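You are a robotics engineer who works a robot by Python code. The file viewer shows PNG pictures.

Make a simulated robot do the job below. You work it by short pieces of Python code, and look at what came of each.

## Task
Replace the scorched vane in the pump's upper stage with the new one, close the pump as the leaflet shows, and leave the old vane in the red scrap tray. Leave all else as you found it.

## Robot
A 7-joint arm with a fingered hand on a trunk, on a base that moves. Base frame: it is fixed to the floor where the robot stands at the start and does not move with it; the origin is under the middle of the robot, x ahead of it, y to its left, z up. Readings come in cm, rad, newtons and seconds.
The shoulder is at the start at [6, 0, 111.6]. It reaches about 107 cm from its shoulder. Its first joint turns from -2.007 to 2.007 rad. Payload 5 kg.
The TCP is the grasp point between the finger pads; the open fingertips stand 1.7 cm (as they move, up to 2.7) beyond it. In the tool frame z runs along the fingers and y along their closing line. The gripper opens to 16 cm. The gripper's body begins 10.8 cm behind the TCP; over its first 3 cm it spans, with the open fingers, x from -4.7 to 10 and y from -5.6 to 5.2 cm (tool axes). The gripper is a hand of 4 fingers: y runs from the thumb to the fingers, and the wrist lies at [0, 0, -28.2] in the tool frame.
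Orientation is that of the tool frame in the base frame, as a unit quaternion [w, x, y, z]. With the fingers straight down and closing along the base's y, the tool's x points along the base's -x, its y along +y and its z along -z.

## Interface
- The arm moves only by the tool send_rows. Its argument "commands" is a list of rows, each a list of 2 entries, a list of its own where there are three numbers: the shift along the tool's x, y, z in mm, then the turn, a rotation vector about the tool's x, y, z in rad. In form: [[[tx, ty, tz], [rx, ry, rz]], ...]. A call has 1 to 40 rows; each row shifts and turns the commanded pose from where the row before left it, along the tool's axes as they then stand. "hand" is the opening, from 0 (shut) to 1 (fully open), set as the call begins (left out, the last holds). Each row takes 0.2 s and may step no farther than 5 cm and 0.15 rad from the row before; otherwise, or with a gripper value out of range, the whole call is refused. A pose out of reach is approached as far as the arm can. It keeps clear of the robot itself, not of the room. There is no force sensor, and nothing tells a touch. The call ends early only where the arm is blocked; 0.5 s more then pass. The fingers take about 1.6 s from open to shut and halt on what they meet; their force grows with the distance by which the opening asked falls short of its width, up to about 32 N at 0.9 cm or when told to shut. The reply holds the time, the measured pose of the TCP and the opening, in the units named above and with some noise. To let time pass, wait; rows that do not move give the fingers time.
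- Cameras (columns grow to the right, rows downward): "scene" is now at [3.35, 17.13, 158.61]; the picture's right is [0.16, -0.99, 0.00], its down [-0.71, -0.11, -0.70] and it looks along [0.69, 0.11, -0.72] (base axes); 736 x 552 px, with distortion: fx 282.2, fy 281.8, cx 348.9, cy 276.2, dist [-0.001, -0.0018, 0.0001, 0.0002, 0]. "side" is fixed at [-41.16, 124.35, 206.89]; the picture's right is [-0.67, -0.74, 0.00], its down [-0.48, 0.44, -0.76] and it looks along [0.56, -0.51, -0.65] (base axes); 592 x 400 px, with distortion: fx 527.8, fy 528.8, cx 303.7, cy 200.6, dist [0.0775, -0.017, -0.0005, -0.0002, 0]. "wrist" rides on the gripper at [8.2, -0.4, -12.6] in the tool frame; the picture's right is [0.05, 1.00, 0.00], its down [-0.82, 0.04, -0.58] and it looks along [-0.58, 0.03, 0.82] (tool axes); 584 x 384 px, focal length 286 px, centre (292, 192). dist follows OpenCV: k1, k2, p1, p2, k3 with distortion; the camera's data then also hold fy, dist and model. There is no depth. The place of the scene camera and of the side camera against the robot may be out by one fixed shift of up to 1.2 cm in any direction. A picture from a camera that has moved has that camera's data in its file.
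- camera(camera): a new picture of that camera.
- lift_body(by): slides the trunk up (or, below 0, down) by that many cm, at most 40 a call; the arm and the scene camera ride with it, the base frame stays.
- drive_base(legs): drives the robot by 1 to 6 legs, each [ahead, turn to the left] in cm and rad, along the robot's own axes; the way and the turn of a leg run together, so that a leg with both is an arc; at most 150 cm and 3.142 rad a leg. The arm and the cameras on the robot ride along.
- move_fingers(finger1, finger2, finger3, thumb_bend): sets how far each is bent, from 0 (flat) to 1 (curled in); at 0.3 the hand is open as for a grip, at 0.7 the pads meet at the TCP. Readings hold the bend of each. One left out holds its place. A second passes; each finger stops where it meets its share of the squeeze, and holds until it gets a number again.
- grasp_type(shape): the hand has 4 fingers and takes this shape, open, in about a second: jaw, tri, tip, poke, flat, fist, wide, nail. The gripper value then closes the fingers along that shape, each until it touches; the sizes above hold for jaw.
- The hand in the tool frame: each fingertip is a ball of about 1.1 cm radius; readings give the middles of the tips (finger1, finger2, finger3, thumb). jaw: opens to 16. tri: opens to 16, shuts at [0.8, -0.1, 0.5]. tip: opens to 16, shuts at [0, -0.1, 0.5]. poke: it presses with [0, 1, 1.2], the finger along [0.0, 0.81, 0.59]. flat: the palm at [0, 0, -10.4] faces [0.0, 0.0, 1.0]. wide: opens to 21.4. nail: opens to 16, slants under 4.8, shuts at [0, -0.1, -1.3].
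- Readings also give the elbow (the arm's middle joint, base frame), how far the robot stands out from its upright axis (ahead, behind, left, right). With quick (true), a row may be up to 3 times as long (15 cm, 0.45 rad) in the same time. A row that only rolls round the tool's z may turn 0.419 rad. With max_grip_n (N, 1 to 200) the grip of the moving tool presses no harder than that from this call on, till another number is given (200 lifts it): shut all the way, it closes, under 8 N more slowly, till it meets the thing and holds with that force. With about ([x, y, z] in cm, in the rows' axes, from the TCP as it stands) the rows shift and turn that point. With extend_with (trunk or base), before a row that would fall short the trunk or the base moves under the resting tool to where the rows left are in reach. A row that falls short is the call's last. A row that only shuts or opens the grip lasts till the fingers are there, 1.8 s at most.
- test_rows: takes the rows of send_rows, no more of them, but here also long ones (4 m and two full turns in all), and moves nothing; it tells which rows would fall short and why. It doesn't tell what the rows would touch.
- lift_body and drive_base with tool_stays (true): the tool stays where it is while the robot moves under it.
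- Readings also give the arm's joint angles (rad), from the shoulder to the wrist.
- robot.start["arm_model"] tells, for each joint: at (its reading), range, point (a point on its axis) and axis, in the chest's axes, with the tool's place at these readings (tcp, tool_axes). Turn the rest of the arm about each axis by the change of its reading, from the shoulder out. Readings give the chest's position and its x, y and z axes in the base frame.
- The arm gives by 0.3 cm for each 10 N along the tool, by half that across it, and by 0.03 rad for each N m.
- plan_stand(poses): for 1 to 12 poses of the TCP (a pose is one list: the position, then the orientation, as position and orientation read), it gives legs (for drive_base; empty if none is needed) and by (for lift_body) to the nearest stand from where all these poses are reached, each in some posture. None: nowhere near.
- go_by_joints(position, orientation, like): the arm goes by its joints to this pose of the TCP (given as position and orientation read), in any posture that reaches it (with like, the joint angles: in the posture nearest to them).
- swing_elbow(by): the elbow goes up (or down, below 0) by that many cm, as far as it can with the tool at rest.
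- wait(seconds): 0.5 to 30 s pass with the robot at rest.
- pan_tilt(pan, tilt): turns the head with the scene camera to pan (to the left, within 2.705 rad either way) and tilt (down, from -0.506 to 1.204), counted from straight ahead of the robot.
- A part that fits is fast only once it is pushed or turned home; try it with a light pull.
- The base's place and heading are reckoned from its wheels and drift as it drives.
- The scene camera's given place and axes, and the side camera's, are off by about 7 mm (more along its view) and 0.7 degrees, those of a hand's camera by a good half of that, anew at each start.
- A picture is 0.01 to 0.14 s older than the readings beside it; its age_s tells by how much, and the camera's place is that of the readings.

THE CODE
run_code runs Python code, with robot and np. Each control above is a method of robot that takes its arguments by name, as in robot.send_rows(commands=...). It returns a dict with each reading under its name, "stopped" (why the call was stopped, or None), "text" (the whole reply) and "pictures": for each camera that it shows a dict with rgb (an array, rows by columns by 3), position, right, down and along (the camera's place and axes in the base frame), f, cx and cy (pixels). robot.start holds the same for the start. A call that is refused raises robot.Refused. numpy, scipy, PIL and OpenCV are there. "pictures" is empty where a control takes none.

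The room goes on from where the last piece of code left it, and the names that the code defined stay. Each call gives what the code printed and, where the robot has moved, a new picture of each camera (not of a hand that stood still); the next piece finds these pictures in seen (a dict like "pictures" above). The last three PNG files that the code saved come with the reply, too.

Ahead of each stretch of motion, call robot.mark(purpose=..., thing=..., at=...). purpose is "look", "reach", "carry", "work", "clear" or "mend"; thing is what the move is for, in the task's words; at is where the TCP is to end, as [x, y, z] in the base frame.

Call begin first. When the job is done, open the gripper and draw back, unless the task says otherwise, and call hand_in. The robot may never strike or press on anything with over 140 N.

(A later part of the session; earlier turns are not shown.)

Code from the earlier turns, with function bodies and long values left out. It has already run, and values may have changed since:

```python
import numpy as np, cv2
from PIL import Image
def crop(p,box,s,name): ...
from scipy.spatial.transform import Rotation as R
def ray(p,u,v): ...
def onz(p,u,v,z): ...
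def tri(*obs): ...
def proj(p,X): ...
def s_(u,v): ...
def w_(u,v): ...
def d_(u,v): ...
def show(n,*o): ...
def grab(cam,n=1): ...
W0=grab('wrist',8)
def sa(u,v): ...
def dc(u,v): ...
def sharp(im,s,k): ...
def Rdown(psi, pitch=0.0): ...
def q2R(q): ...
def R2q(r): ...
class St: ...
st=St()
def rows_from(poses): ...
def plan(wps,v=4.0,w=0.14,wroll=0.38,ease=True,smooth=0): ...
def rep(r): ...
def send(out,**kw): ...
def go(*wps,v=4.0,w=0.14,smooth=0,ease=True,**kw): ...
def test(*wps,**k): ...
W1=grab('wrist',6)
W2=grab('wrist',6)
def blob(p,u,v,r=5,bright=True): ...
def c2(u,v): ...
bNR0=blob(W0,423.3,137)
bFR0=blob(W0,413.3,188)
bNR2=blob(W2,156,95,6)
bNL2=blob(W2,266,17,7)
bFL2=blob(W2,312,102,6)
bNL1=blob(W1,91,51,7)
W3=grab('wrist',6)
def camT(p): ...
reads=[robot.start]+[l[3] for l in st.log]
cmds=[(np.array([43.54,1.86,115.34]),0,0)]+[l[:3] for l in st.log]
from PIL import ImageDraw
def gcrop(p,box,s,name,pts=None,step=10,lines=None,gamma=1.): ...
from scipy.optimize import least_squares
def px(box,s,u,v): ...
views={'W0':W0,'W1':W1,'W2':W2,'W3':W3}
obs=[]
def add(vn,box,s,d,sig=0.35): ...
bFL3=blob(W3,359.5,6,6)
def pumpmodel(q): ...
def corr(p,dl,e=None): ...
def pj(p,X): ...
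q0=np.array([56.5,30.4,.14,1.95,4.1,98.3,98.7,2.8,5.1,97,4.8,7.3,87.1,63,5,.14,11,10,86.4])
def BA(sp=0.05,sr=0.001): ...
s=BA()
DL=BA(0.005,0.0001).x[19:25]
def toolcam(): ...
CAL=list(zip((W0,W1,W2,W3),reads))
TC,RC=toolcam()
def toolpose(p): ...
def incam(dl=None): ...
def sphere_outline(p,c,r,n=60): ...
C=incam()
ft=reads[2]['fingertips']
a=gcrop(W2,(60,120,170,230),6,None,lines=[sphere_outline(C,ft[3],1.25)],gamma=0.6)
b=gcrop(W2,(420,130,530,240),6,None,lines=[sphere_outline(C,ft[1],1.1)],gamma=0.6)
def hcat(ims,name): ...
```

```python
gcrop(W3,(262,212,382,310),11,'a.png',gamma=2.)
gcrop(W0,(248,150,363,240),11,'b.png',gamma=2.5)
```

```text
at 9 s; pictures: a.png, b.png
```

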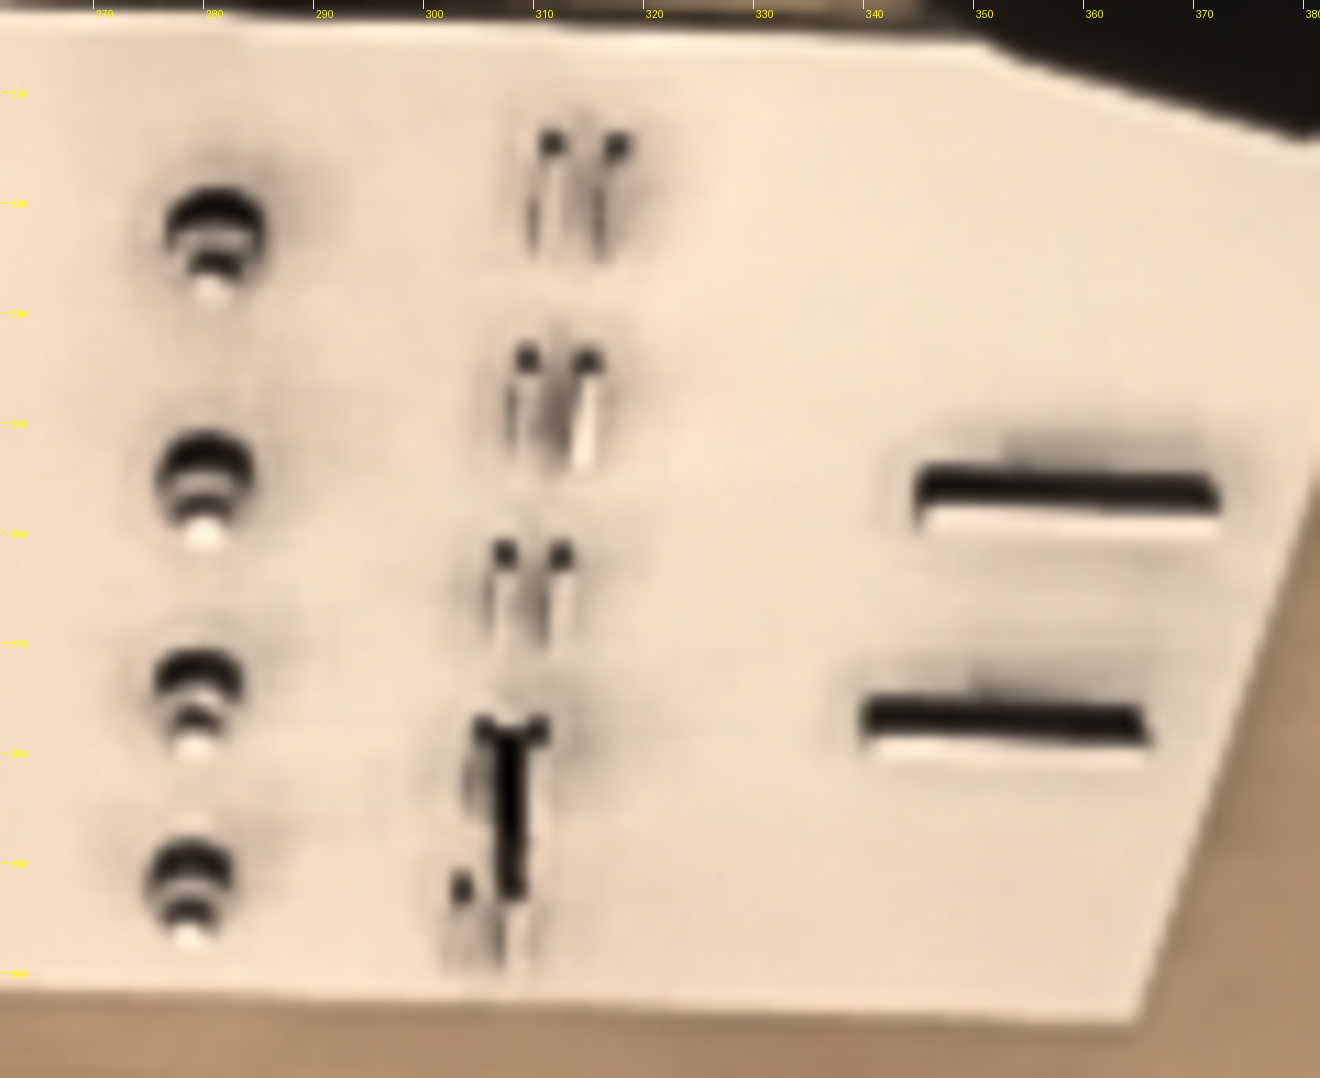

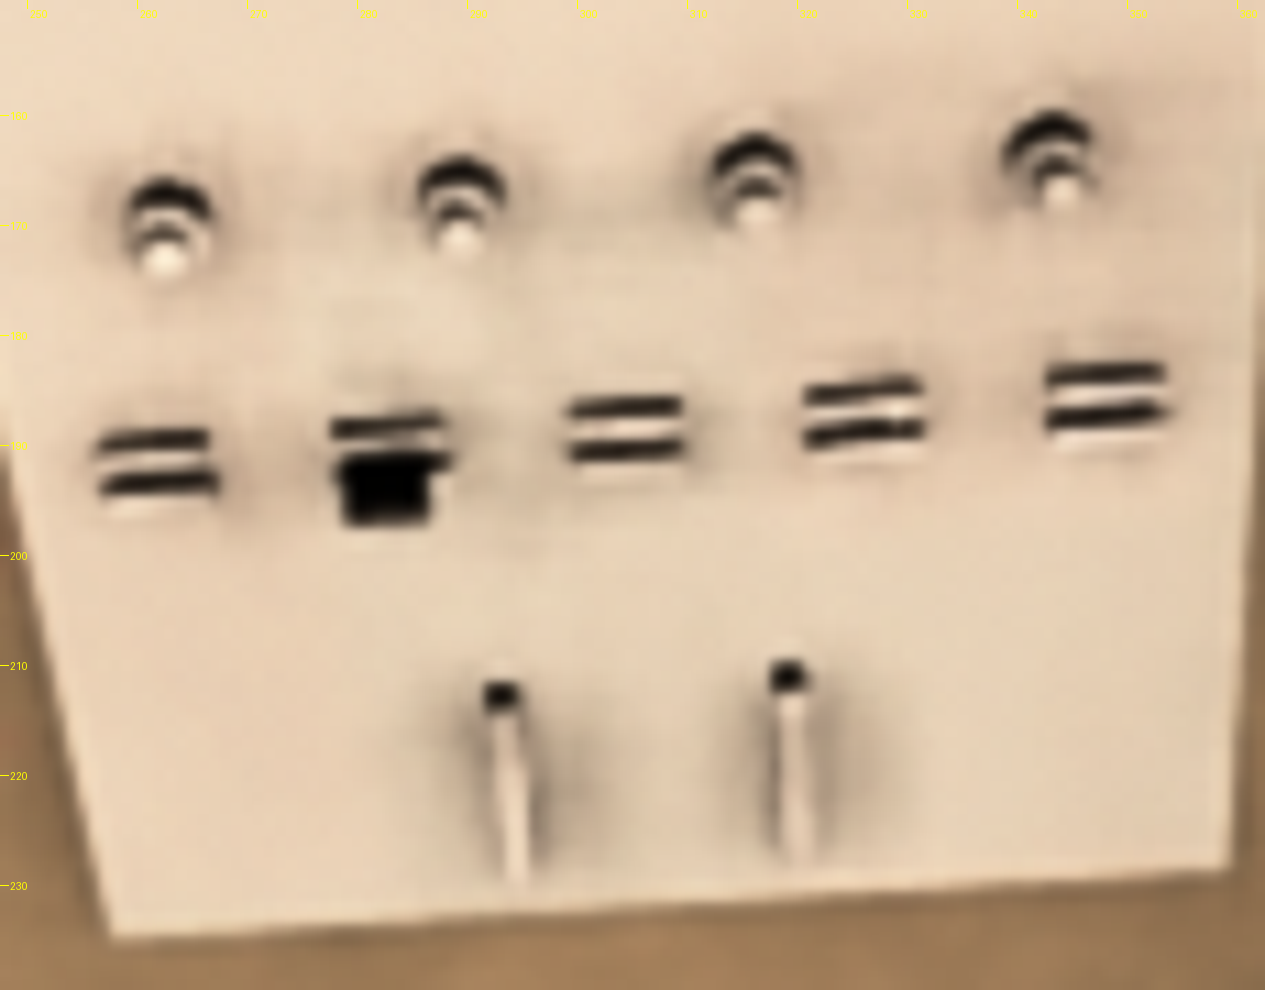

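```python
K=lambda p:corr(p,DL)
A0=0.139; PC=np.array([56.9,30.18]); EX=np.array([np.cos(A0),np.sin(A0),0]); EY=np.array([-np.sin(A0),np.cos(A0),0])
def T2B(x,y,z): return np.r_[PC,0]+x*EX+y*EY+[0,0,z]
def B2T(p): d=np.array(p)-np.r_[PC,0]; return np.array([d@EX,d@EY,d[2]]).round(2)
a3=lambda u,v:(K(W3),*px((262,212),11,u,v)); a0=lambda u,v:(K(W0),*px((248,150),11,u,v))
for n,a,b in [('peg1 top',(212,292),(1061,190)),('peg2 top',(204,535),(758,211)),('peg3 top',(196,746),(461,235)),('peg4 top',(189,937),(164,259)),
  ('rail1 near top',(922,518),(790,694)),('rail1 far top',(1219,526),(800,862)),('rail2 near top',(868,748),(503,712)),('rail2 far top',(1150,757),(517,882)),('vane top',(510,860),(387,517))]:
    x,e=tri(a3(*a),a0(*b)); print(n,x,B2T(x),e)
for n,a in [('NL',(731,79)),('FR',(190,652))]: print(n,B2T(onz(K(W0),*w_(*a)[1:],86.55)))
for a in [(520,940),(765,920),(770,1030),(527,1052)]: print('tray',onz(K(W0),*w_(*a)[1:],87.8))
```

```text
peg1 top [58.6  10.81 87.95] [ -1.   -19.42  87.95] [0.0, 0.0]
peg2 top [59.22  6.43 87.93] [ -0.99 -23.84  87.93] [0.01, 0.01]
peg3 top [59.85  2.09 87.92] [ -0.97 -28.23  87.92] [0.01, 0.01]
peg4 top [60.49 -2.29 87.93] [ -0.94 -32.65  87.93] [0.02, 0.02]
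rail1 near top [68.67  7.97 87.47] [  8.58 -23.63  87.47] [0.05, 0.05]
rail1 far top [72.56  8.55 87.39] [ 12.51 -23.59  87.39] [0.01, 0.01]
rail2 near top [69.31  3.24 87.48] [  8.56 -28.4   87.48] [0.05, 0.05]
rail2 far top [73.33  3.69 87.35] [ 12.6  -28.51  87.35] [0.0, 0.0]
vane top [64.55  1.19 88.55] [  3.56 -29.77  88.55] [0.07, 0.07]
NL [ -7.98 -16.1   86.55]
FR [ 14.13 -36.01  86.55]
tray [92.07436766 11.42022182 87.8       ]
tray [89.96642539 22.30560263 87.8       ]
tray [98.56061482 24.42171416 87.8       ]
tray [101.13829111  12.8245556   87.8       ]
at 9 s; pictures: none, as the robot has not moved
```

```python
a=gcrop(W1,(100,30,200,300),3.5,None,step=20); b=gcrop(W2,(330,40,500,300),3.5,None,step=20); hcat([a,b],'a.png')
```

```text
at 9 s; pictures: a.png
```

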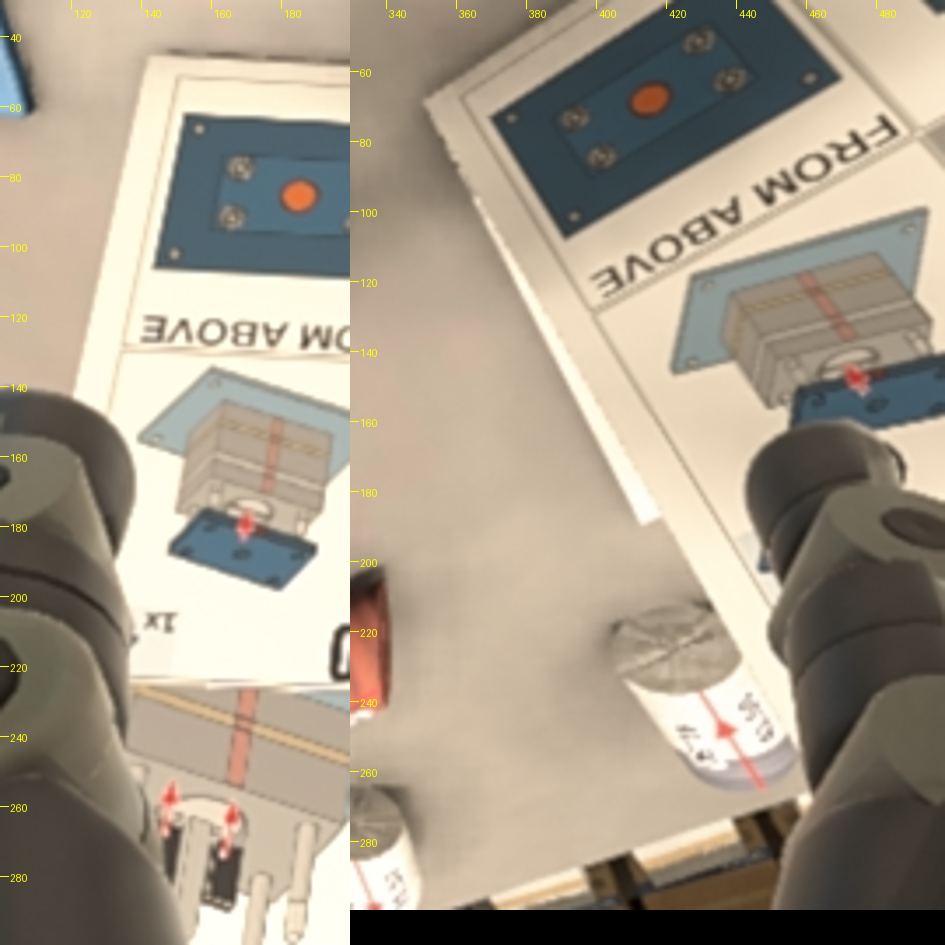

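```python
l1=lambda u,v:(K(W1),*px((100,30),3.5,u,v)); l2=lambda u,v:(K(W2),*px((330,40),3.5,u-350,v))
Lp=[]
for a,b in [((149,57),(424,104)),((121,348),(596,312)),((138,440),(671,373)),((168,550),(788,455)),((299,195),(650,100)),((155,268),(566,239))]:
    x,e=tri(l1(*a),l2(*b)); print(x,B2T(x),e); Lp.append(x)
Lp=np.array(Lp)[[0,1,2,4,5]]; n=np.linalg.svd(Lp-Lp.mean(0))[2][-1]; print(n)
o,d=ray(*l2(770,625)); x=o+d*((Lp.mean(0)-o)@n)/(d@n); print('edge',x,B2T(x))
e0=Lp[0]; ed=(x-e0)/(x[2]-e0[2])
for z in (98,99,100,101,102,104,108,112): print(z,B2T(e0+ed*(z-e0[2])))
```

```text
[58.99 43.05 86.88] [ 3.85 12.46 86.88] [0.03, 0.03]
[63.27 44.95 95.17] [ 8.35 13.74 95.17] [0.04, 0.04]
[64.54 45.96 97.14] [ 9.75 14.57 97.14] [0.0, 0.0]
[65.98 47.44 99.58] [11.38 15.84 99.58] [0.12, 0.12]
[60.16 48.31 90.74] [ 5.74 17.5  90.74] [0.04, 0.04]
[62.13 45.06 92.85] [ 7.24 14.01 92.85] [0.03, 0.03]
[-0.84943244 -0.16980637  0.49963019]
edge [ 67.85317592  45.54718523 102.84412914] [ 12.98  13.7  102.84]
98 [10.21 13.32 98.  ]
99 [10.78 13.4  99.  ]
100 [ 11.35  13.48 100.  ]
101 [ 11.92  13.56 101.  ]
102 [ 12.49  13.64 102.  ]
104 [ 13.64  13.79 104.  ]
108 [ 15.92  14.1  108.  ]
112 [ 18.21  14.42 112.  ]
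at 9 s; pictures: none, as the robot has not moved
```

```python
PS=A0-np.pi/2
robot.mark(purpose='reach',thing='orange cap',at=list(T2B(0,0,98.9)))
r=robot.grasp_type(shape='tip')
r=go((T2B(0,0,101.0),PS),v=0.5,hand=0.23)
print(r['fingertips'],r['bend'])
def look(name,n=5):
    p=grab('wrist',n); views[name]=p; CAL.append((p,st.last)); t,Q=toolpose(p)
    p['tp']=t;p['tQ']=Q;p['rd']={k:v for k,v in st.last.items() if k!='pictures'};p['cmd']=(st.p.copy(),st.psi,st.pitch)
    print(name,'tool',B2T(t),'dev',(t-st.p).round(3),(Q*st.R.inv()).as_rotvec().round(4)); return p
W4=look('W4'); ft=r['fingertips']
gcrop(W4,(180,70,410,260),5.5,'a.png',lines=[sphere_outline(C,ft[1],1.),sphere_outline(C,ft[3],1.15)],pts=pj(C,np.array([ft[1],ft[3],[0,0,0]])),gamma=0.7)
D4=grab('side',4); crop(D4,(270,130,350,220),10,'b.png')
```

```text
t 11.7 pos [56.85, 30.19, 101.03] err [-0.05  0.01  0.03] rot [ 0.002 -0.001  0.003] w 5.43 stop None
[[2.98, 12.23, -1.14], [-0.06, 3.06, 0.59], [-2.99, 12.22, -1.2], [-0.05, -4.68, 0.4]] [0.03, 0.6, 0.03, 0.53]
W4 tool [ -0.01  -0.11 101.01] dev [ 0.01  -0.113  0.013] [ 0.0008 -0.0033  0.0025]
at 12 s; pictures: scene, wrist, side, a.png, b.png
```

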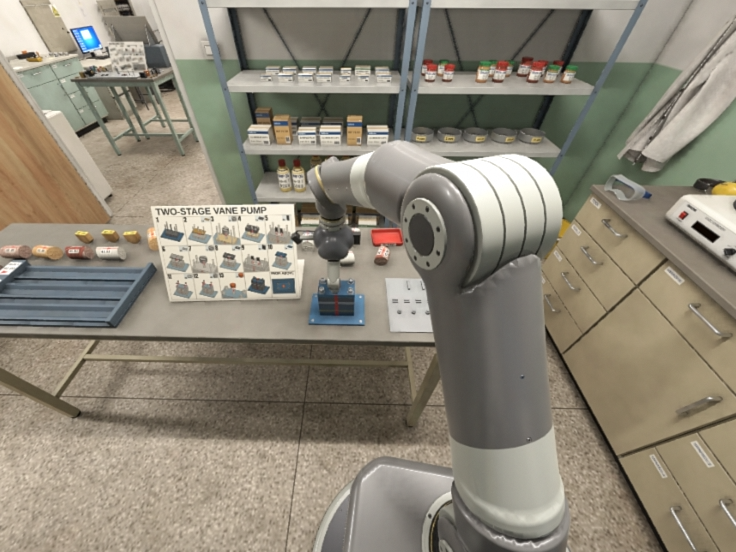

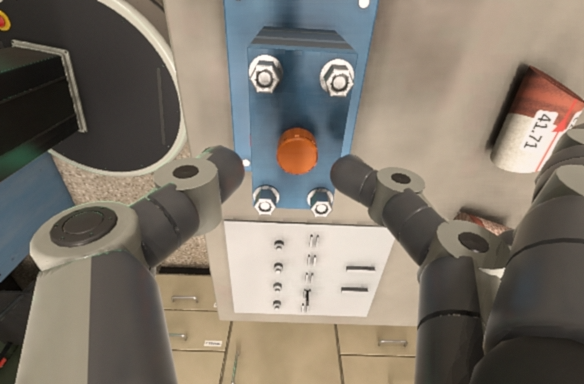

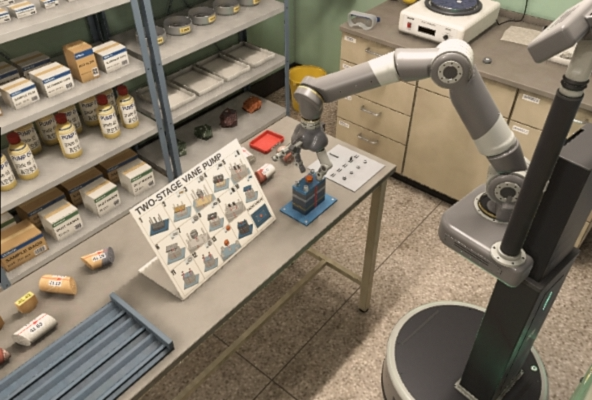

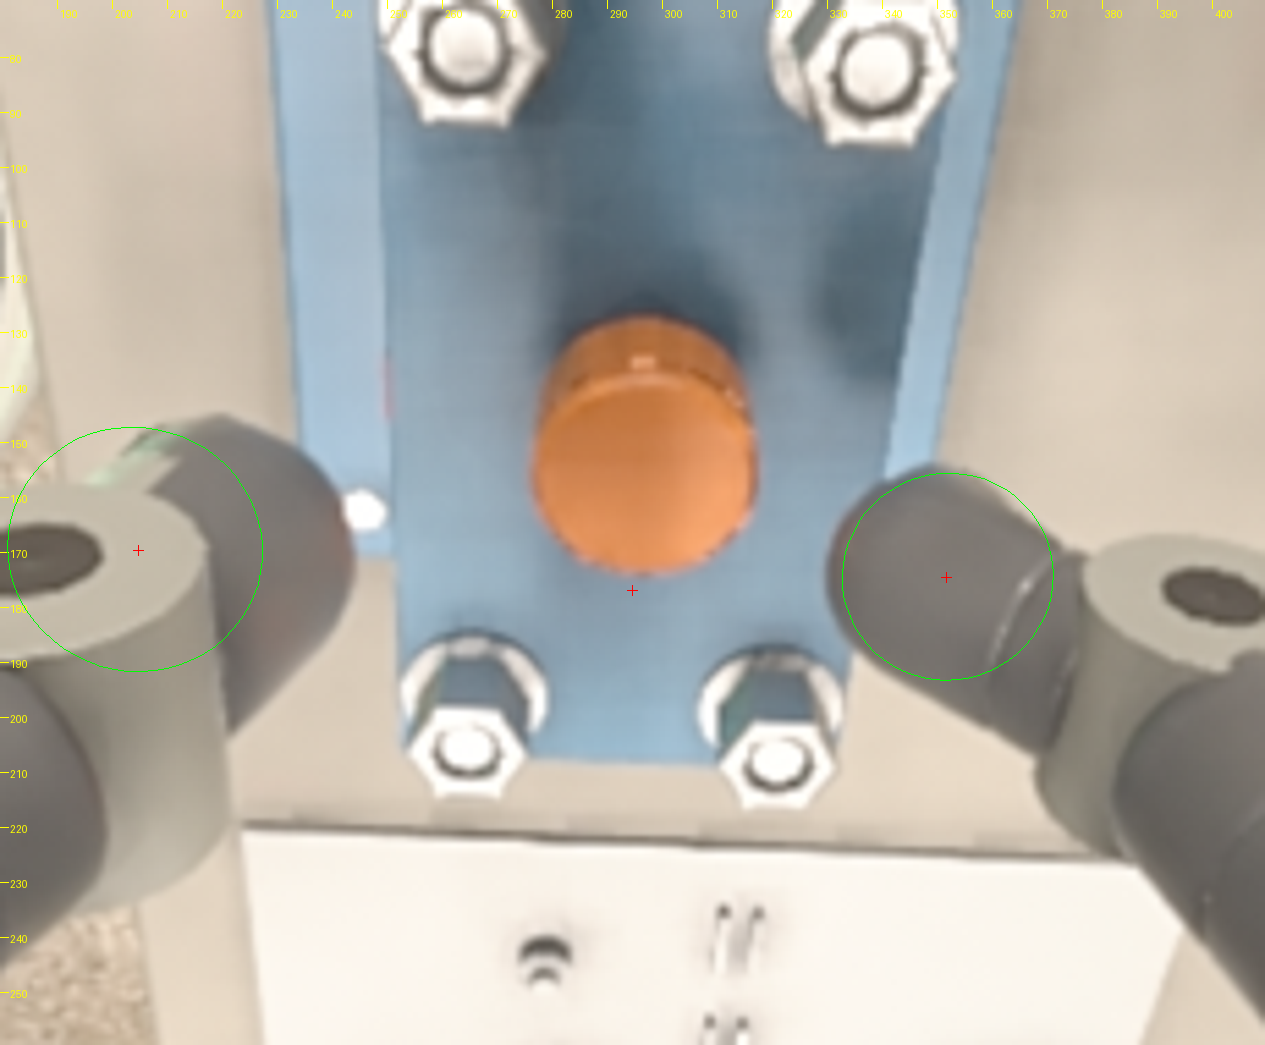

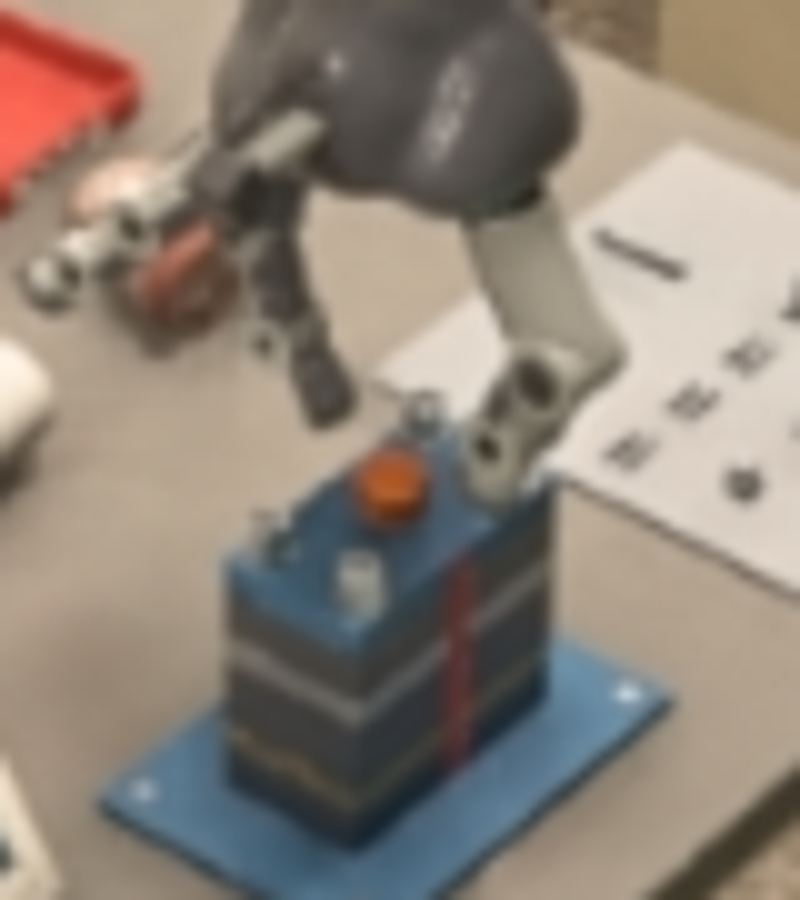

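```python
Z0=np.zeros(3)
def hold(n=1,**kw):
    r=robot.send_rows(commands=[[[0,0,0],[0,0,0]]]*n,**kw); rep(r); return r
r=go((T2B(0.03,0.08,98.85),PS),v=0.9)
print(r['fingertips'])
W5=look('W5')
r=hold(1,hand=0,max_grip_n=14); print(r['fingertips'],r['bend'])
W6=look('W6')
hcat([gcrop(w,(220,120,380,250),4.5,None,gamma=0.7) for w in (W5,W6)],'a.png')
```

```text
t 13.2 pos [56.85, 30.03, 98.83] err [-0.07 -0.23 -0.02] rot [0.001 0.002 0.003] w 3.67 stop None
[[3.05, 12.39, -1.36], [0.08, 2.75, 0.57], [-2.97, 12.48, -1.43], [0.0, -3.09, 0.34]]
W5 tool [ 0.07 -0.11 98.75] dev [ 0.069 -0.18  -0.103] [ 0.0013 -0.0025  0.0022]
t 14.4 pos [56.88, 30.04, 98.86] err [-0.04 -0.22  0.01] rot [ 0.002 -0.001  0.003] w 2.12 stop None
[[3.07, 11.98, -1.1], [0.03, 2.12, 0.63], [-3.04, 12.04, -1.13], [-0.02, -2.08, 0.32]] [0.05, 0.65, 0.05, 0.65]
W6 tool [ 0.1  -0.1  98.79] dev [ 0.096 -0.164 -0.065] [ 0.0018 -0.0039  0.0022]
at 14 s; pictures: scene, wrist, side, a.png
```

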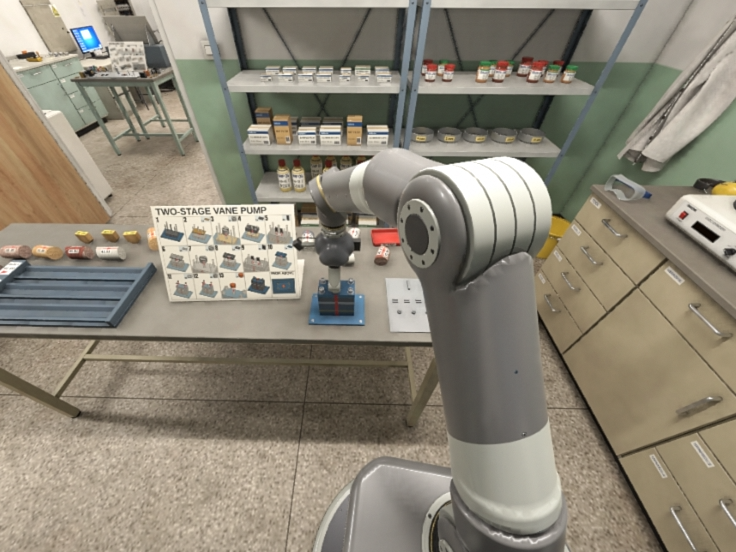

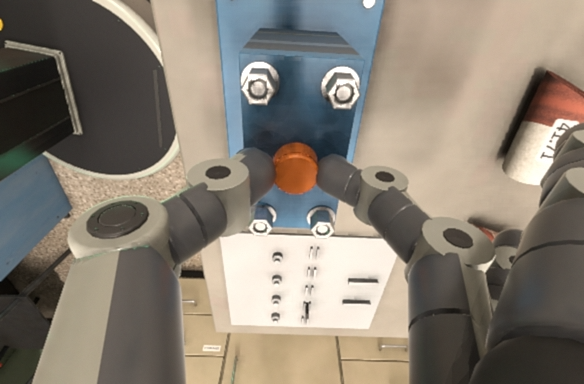

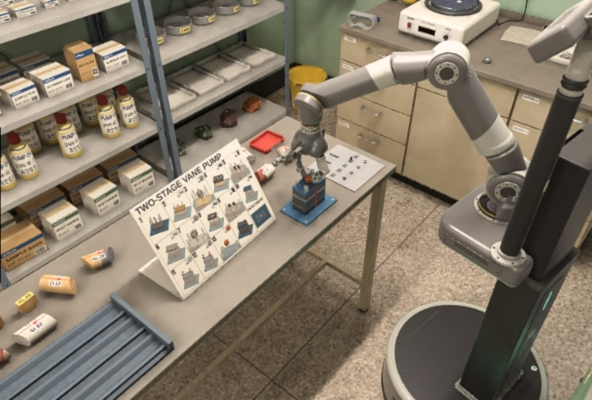

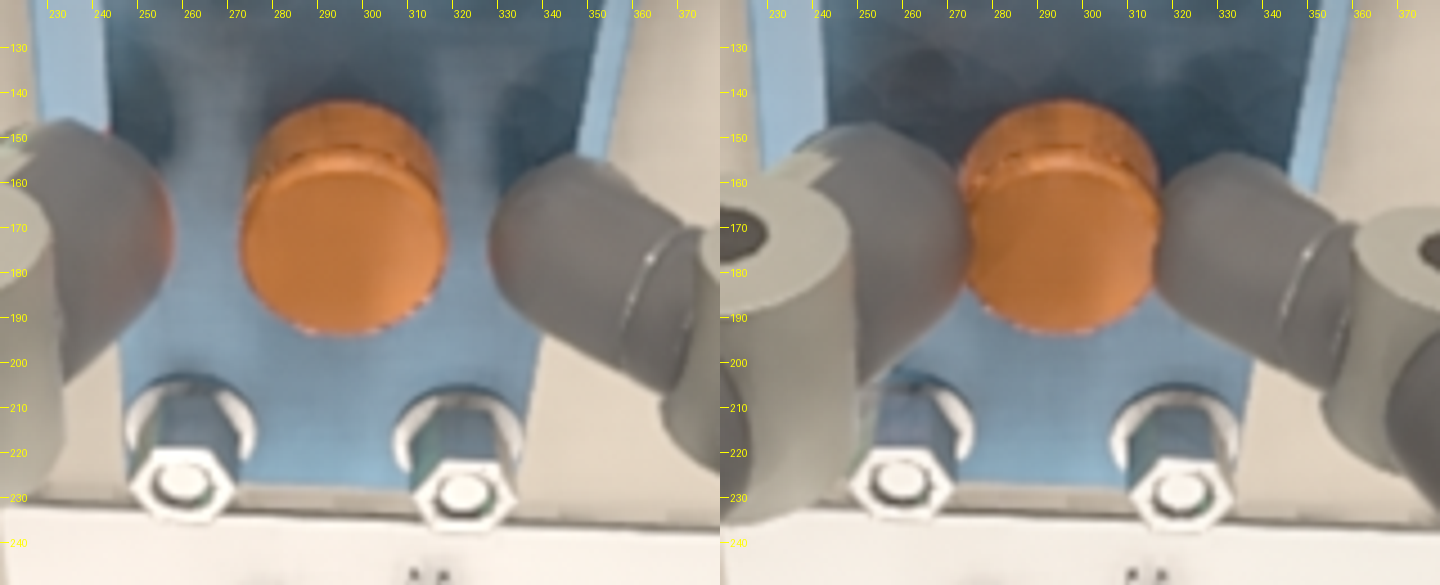

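```python
robot.mark(purpose='carry',thing='orange cap',at=list(T2B(-5.6,-18.0,88.3)))
r=go((T2B(0.03,0.08,101.8),PS),v=0.6)
print(r['fingertips'])
W7=look('W7')
gcrop(W7,(210,50,390,250),5.5,'a.png',gamma=0.8)
```

```text
t 16.2 pos [56.8, 30.31, 101.86] err [-0.12  0.05  0.06] rot [ 0.    -0.003  0.003] w 2.06 stop None
[[2.96, 9.47, 0.55], [0.03, 2.12, 0.63], [-2.97, 9.42, 0.45], [0.03, -2.14, 0.36]]
W7 tool [ -0.11   0.1  101.9 ] dev [-0.141 -0.002  0.101] [ 0.0011 -0.004   0.0022]
at 16 s; pictures: scene, wrist, side, a.png
```

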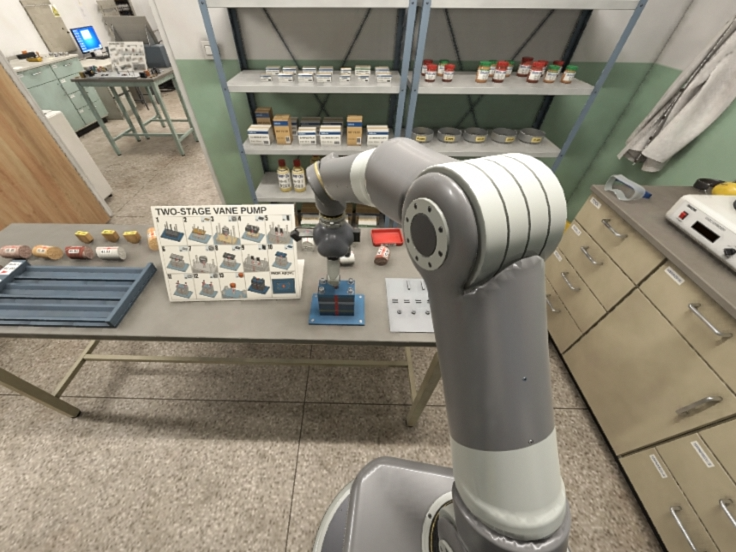

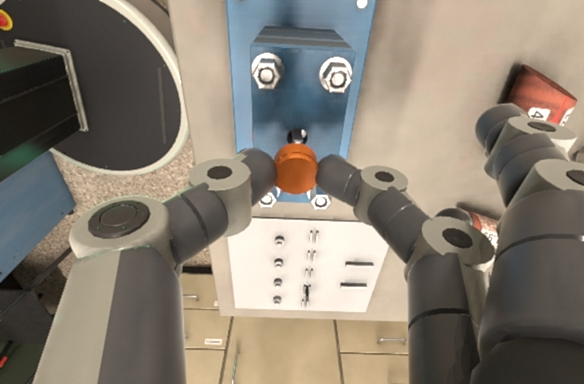

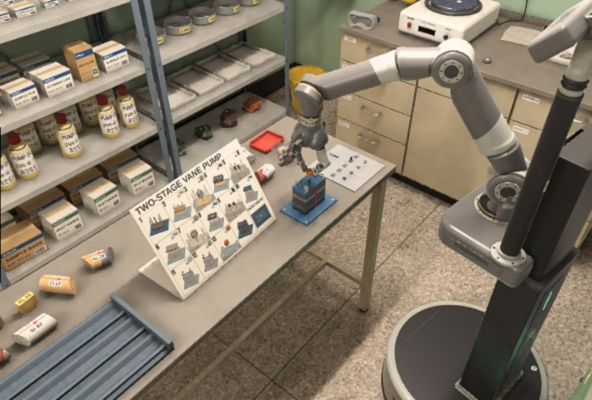

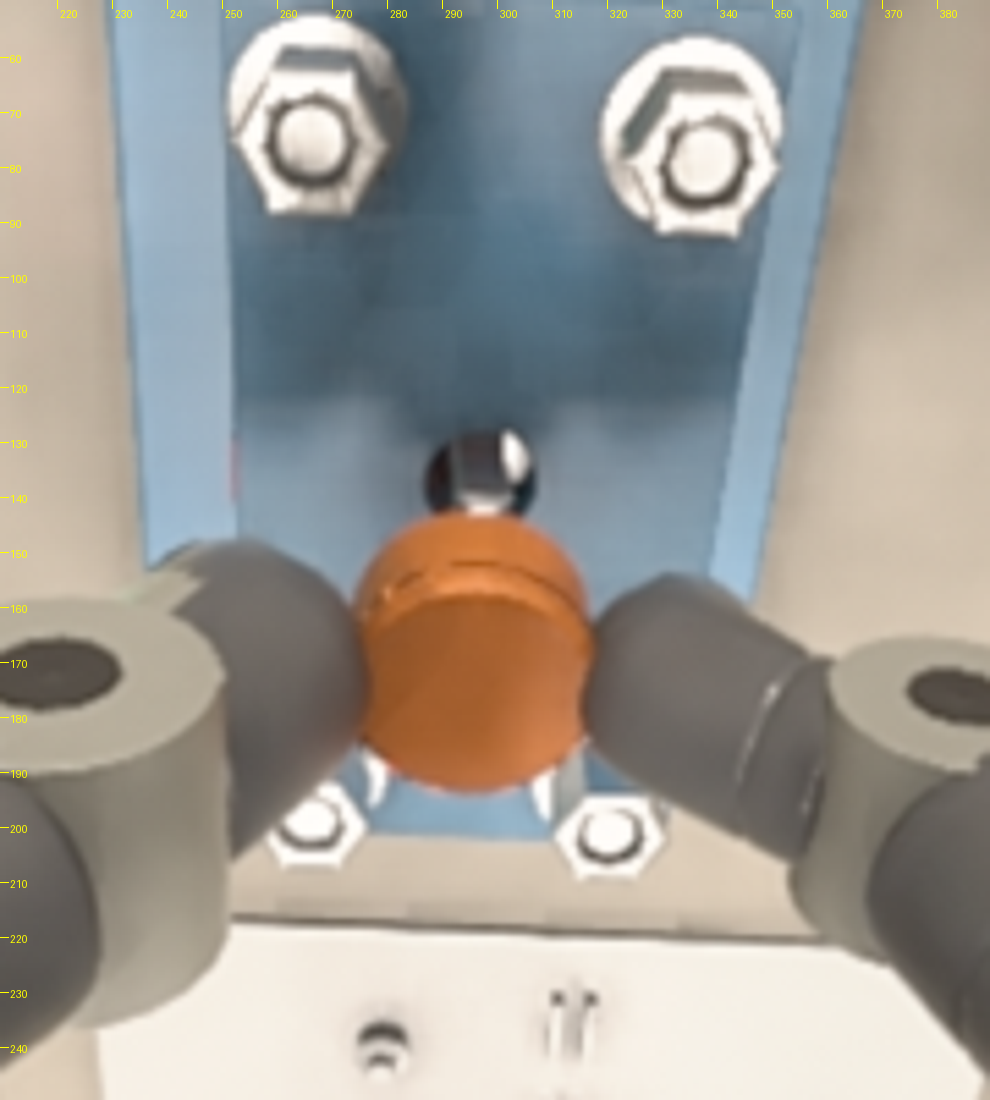

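```python
CAPXY=(-6.0,-21.6); PSC=A0-np.pi
robot.mark(purpose='carry',thing='orange cap',at=list(T2B(*CAPXY,88.25)))
o=plan([(T2B(-2,-9,102),PS-0.6),(T2B(*CAPXY,93),PSC),(T2B(*CAPXY,89.0),PSC)],smooth=2.5)
o=np.vstack([o,np.r_[T2B(*CAPXY,88.55),PSC,0],np.r_[T2B(*CAPXY,88.3),PSC,0]])
r=send(o); print(r['fingertips'],r['joint angles'])
W8=look('W8')
gcrop(W8,(190,60,400,250),5.5,'a.png',gamma=1)
```

```text
t 19.7 pos [53.73, 7.79, 88.3] err [-0.22 -0.17  0.  ] rot [ 0.002 -0.002  0.003] w 2.07 stop None
[[2.96, 9.47, 0.55], [0.03, 2.12, 0.63], [-2.97, 9.42, 0.45], [0.0, -2.08, 0.26]] [-0.384, 0.468, -0.262, 2.009, -0.019, 0.796, 1.223]
W8 tool [ -6.38 -21.72  88.38] dev [-0.364 -0.171  0.078] [ 0.0023 -0.0027  0.0055]
at 20 s; pictures: scene, wrist, side, a.png
```

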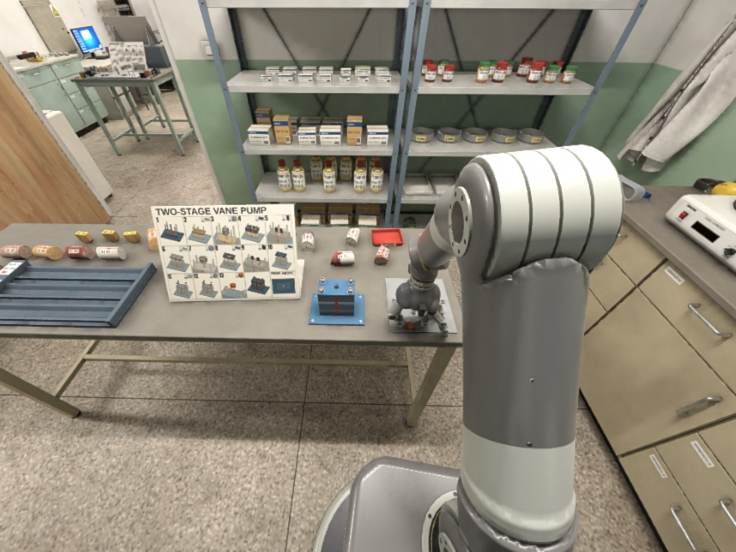

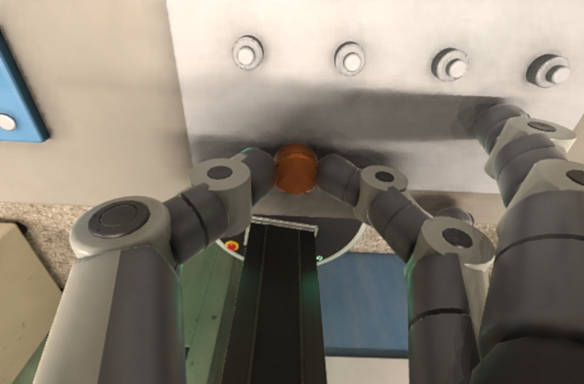

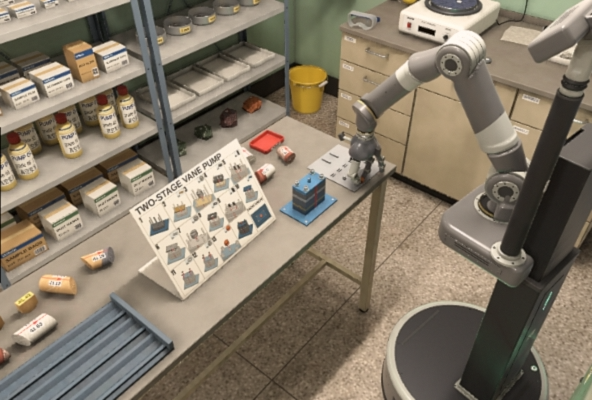

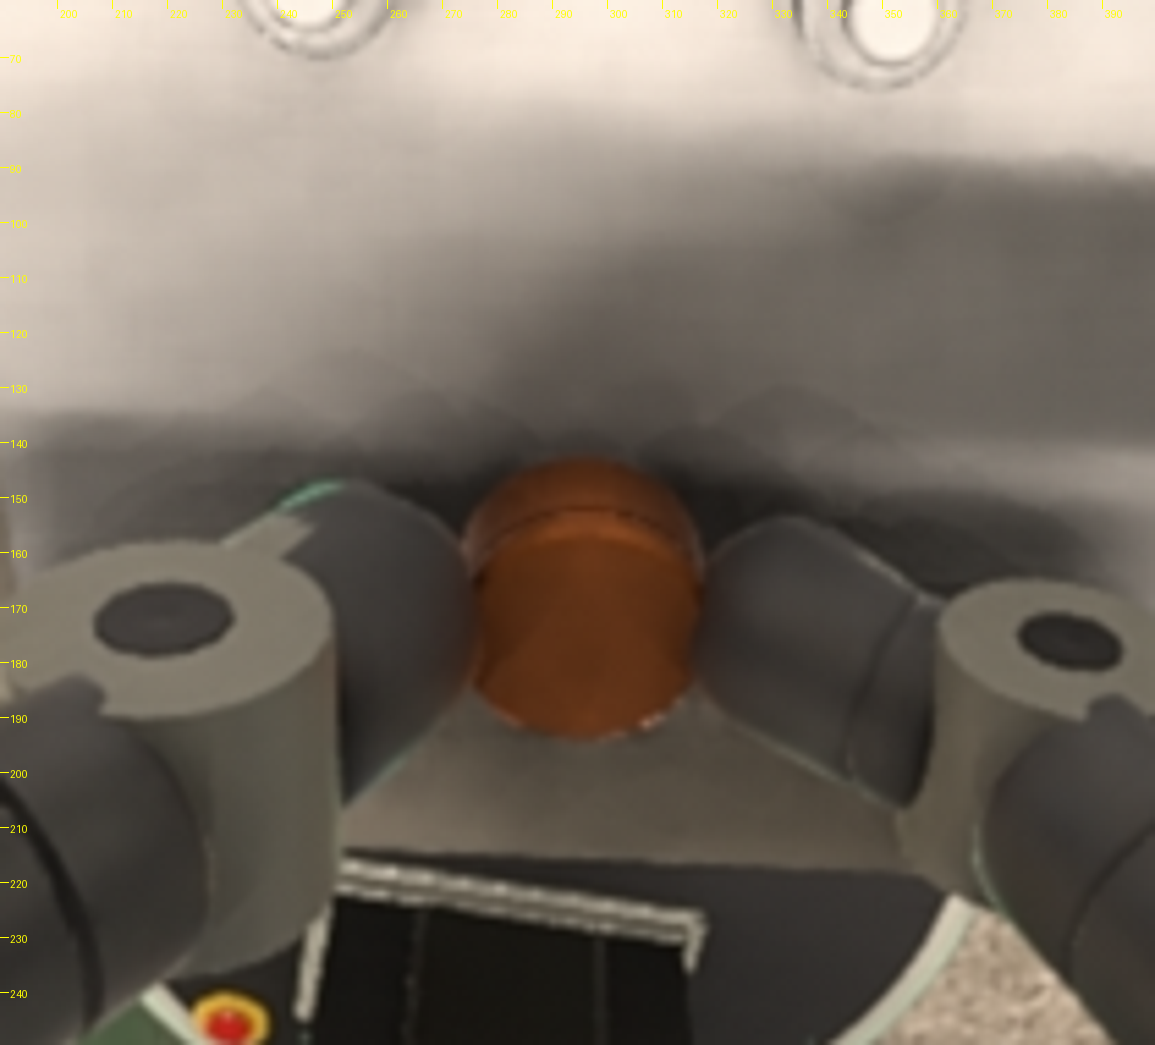

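```python
def circ3(c,r,n=48,a0=0,a1=2*np.pi):
    th=np.linspace(a0,a1,n); return np.array(c)+r*np.stack([np.cos(th),np.sin(th),0*th],1)
PEG=[T2B(-1,-19.42,0),T2B(-0.99,-23.84,0),T2B(-.97,-28.23,0),T2B(-.94,-32.65,0)]
L=[]
for g in PEG: L+=[pj(K(W8),circ3(g+[0,0,87.93],.35))]
a=gcrop(W8,(222,25,382,90),8.5,None,lines=L); b=gcrop(W8,(420,35,580,100),8.5,None,lines=L)
def vcat(ims,name):
    o=Image.new('RGB',(max(i.width for i in ims),sum(i.height for i in ims))); y=0
    for i in ims: o.paste(i,(0,y)); y+=i.height
    o.save(name)
vcat([a,b],'a.png')
gcrop(W8,(0,0,200,220),5,'b.png',step=20)
```

```text
at 20 s; pictures: a.png, b.png
```

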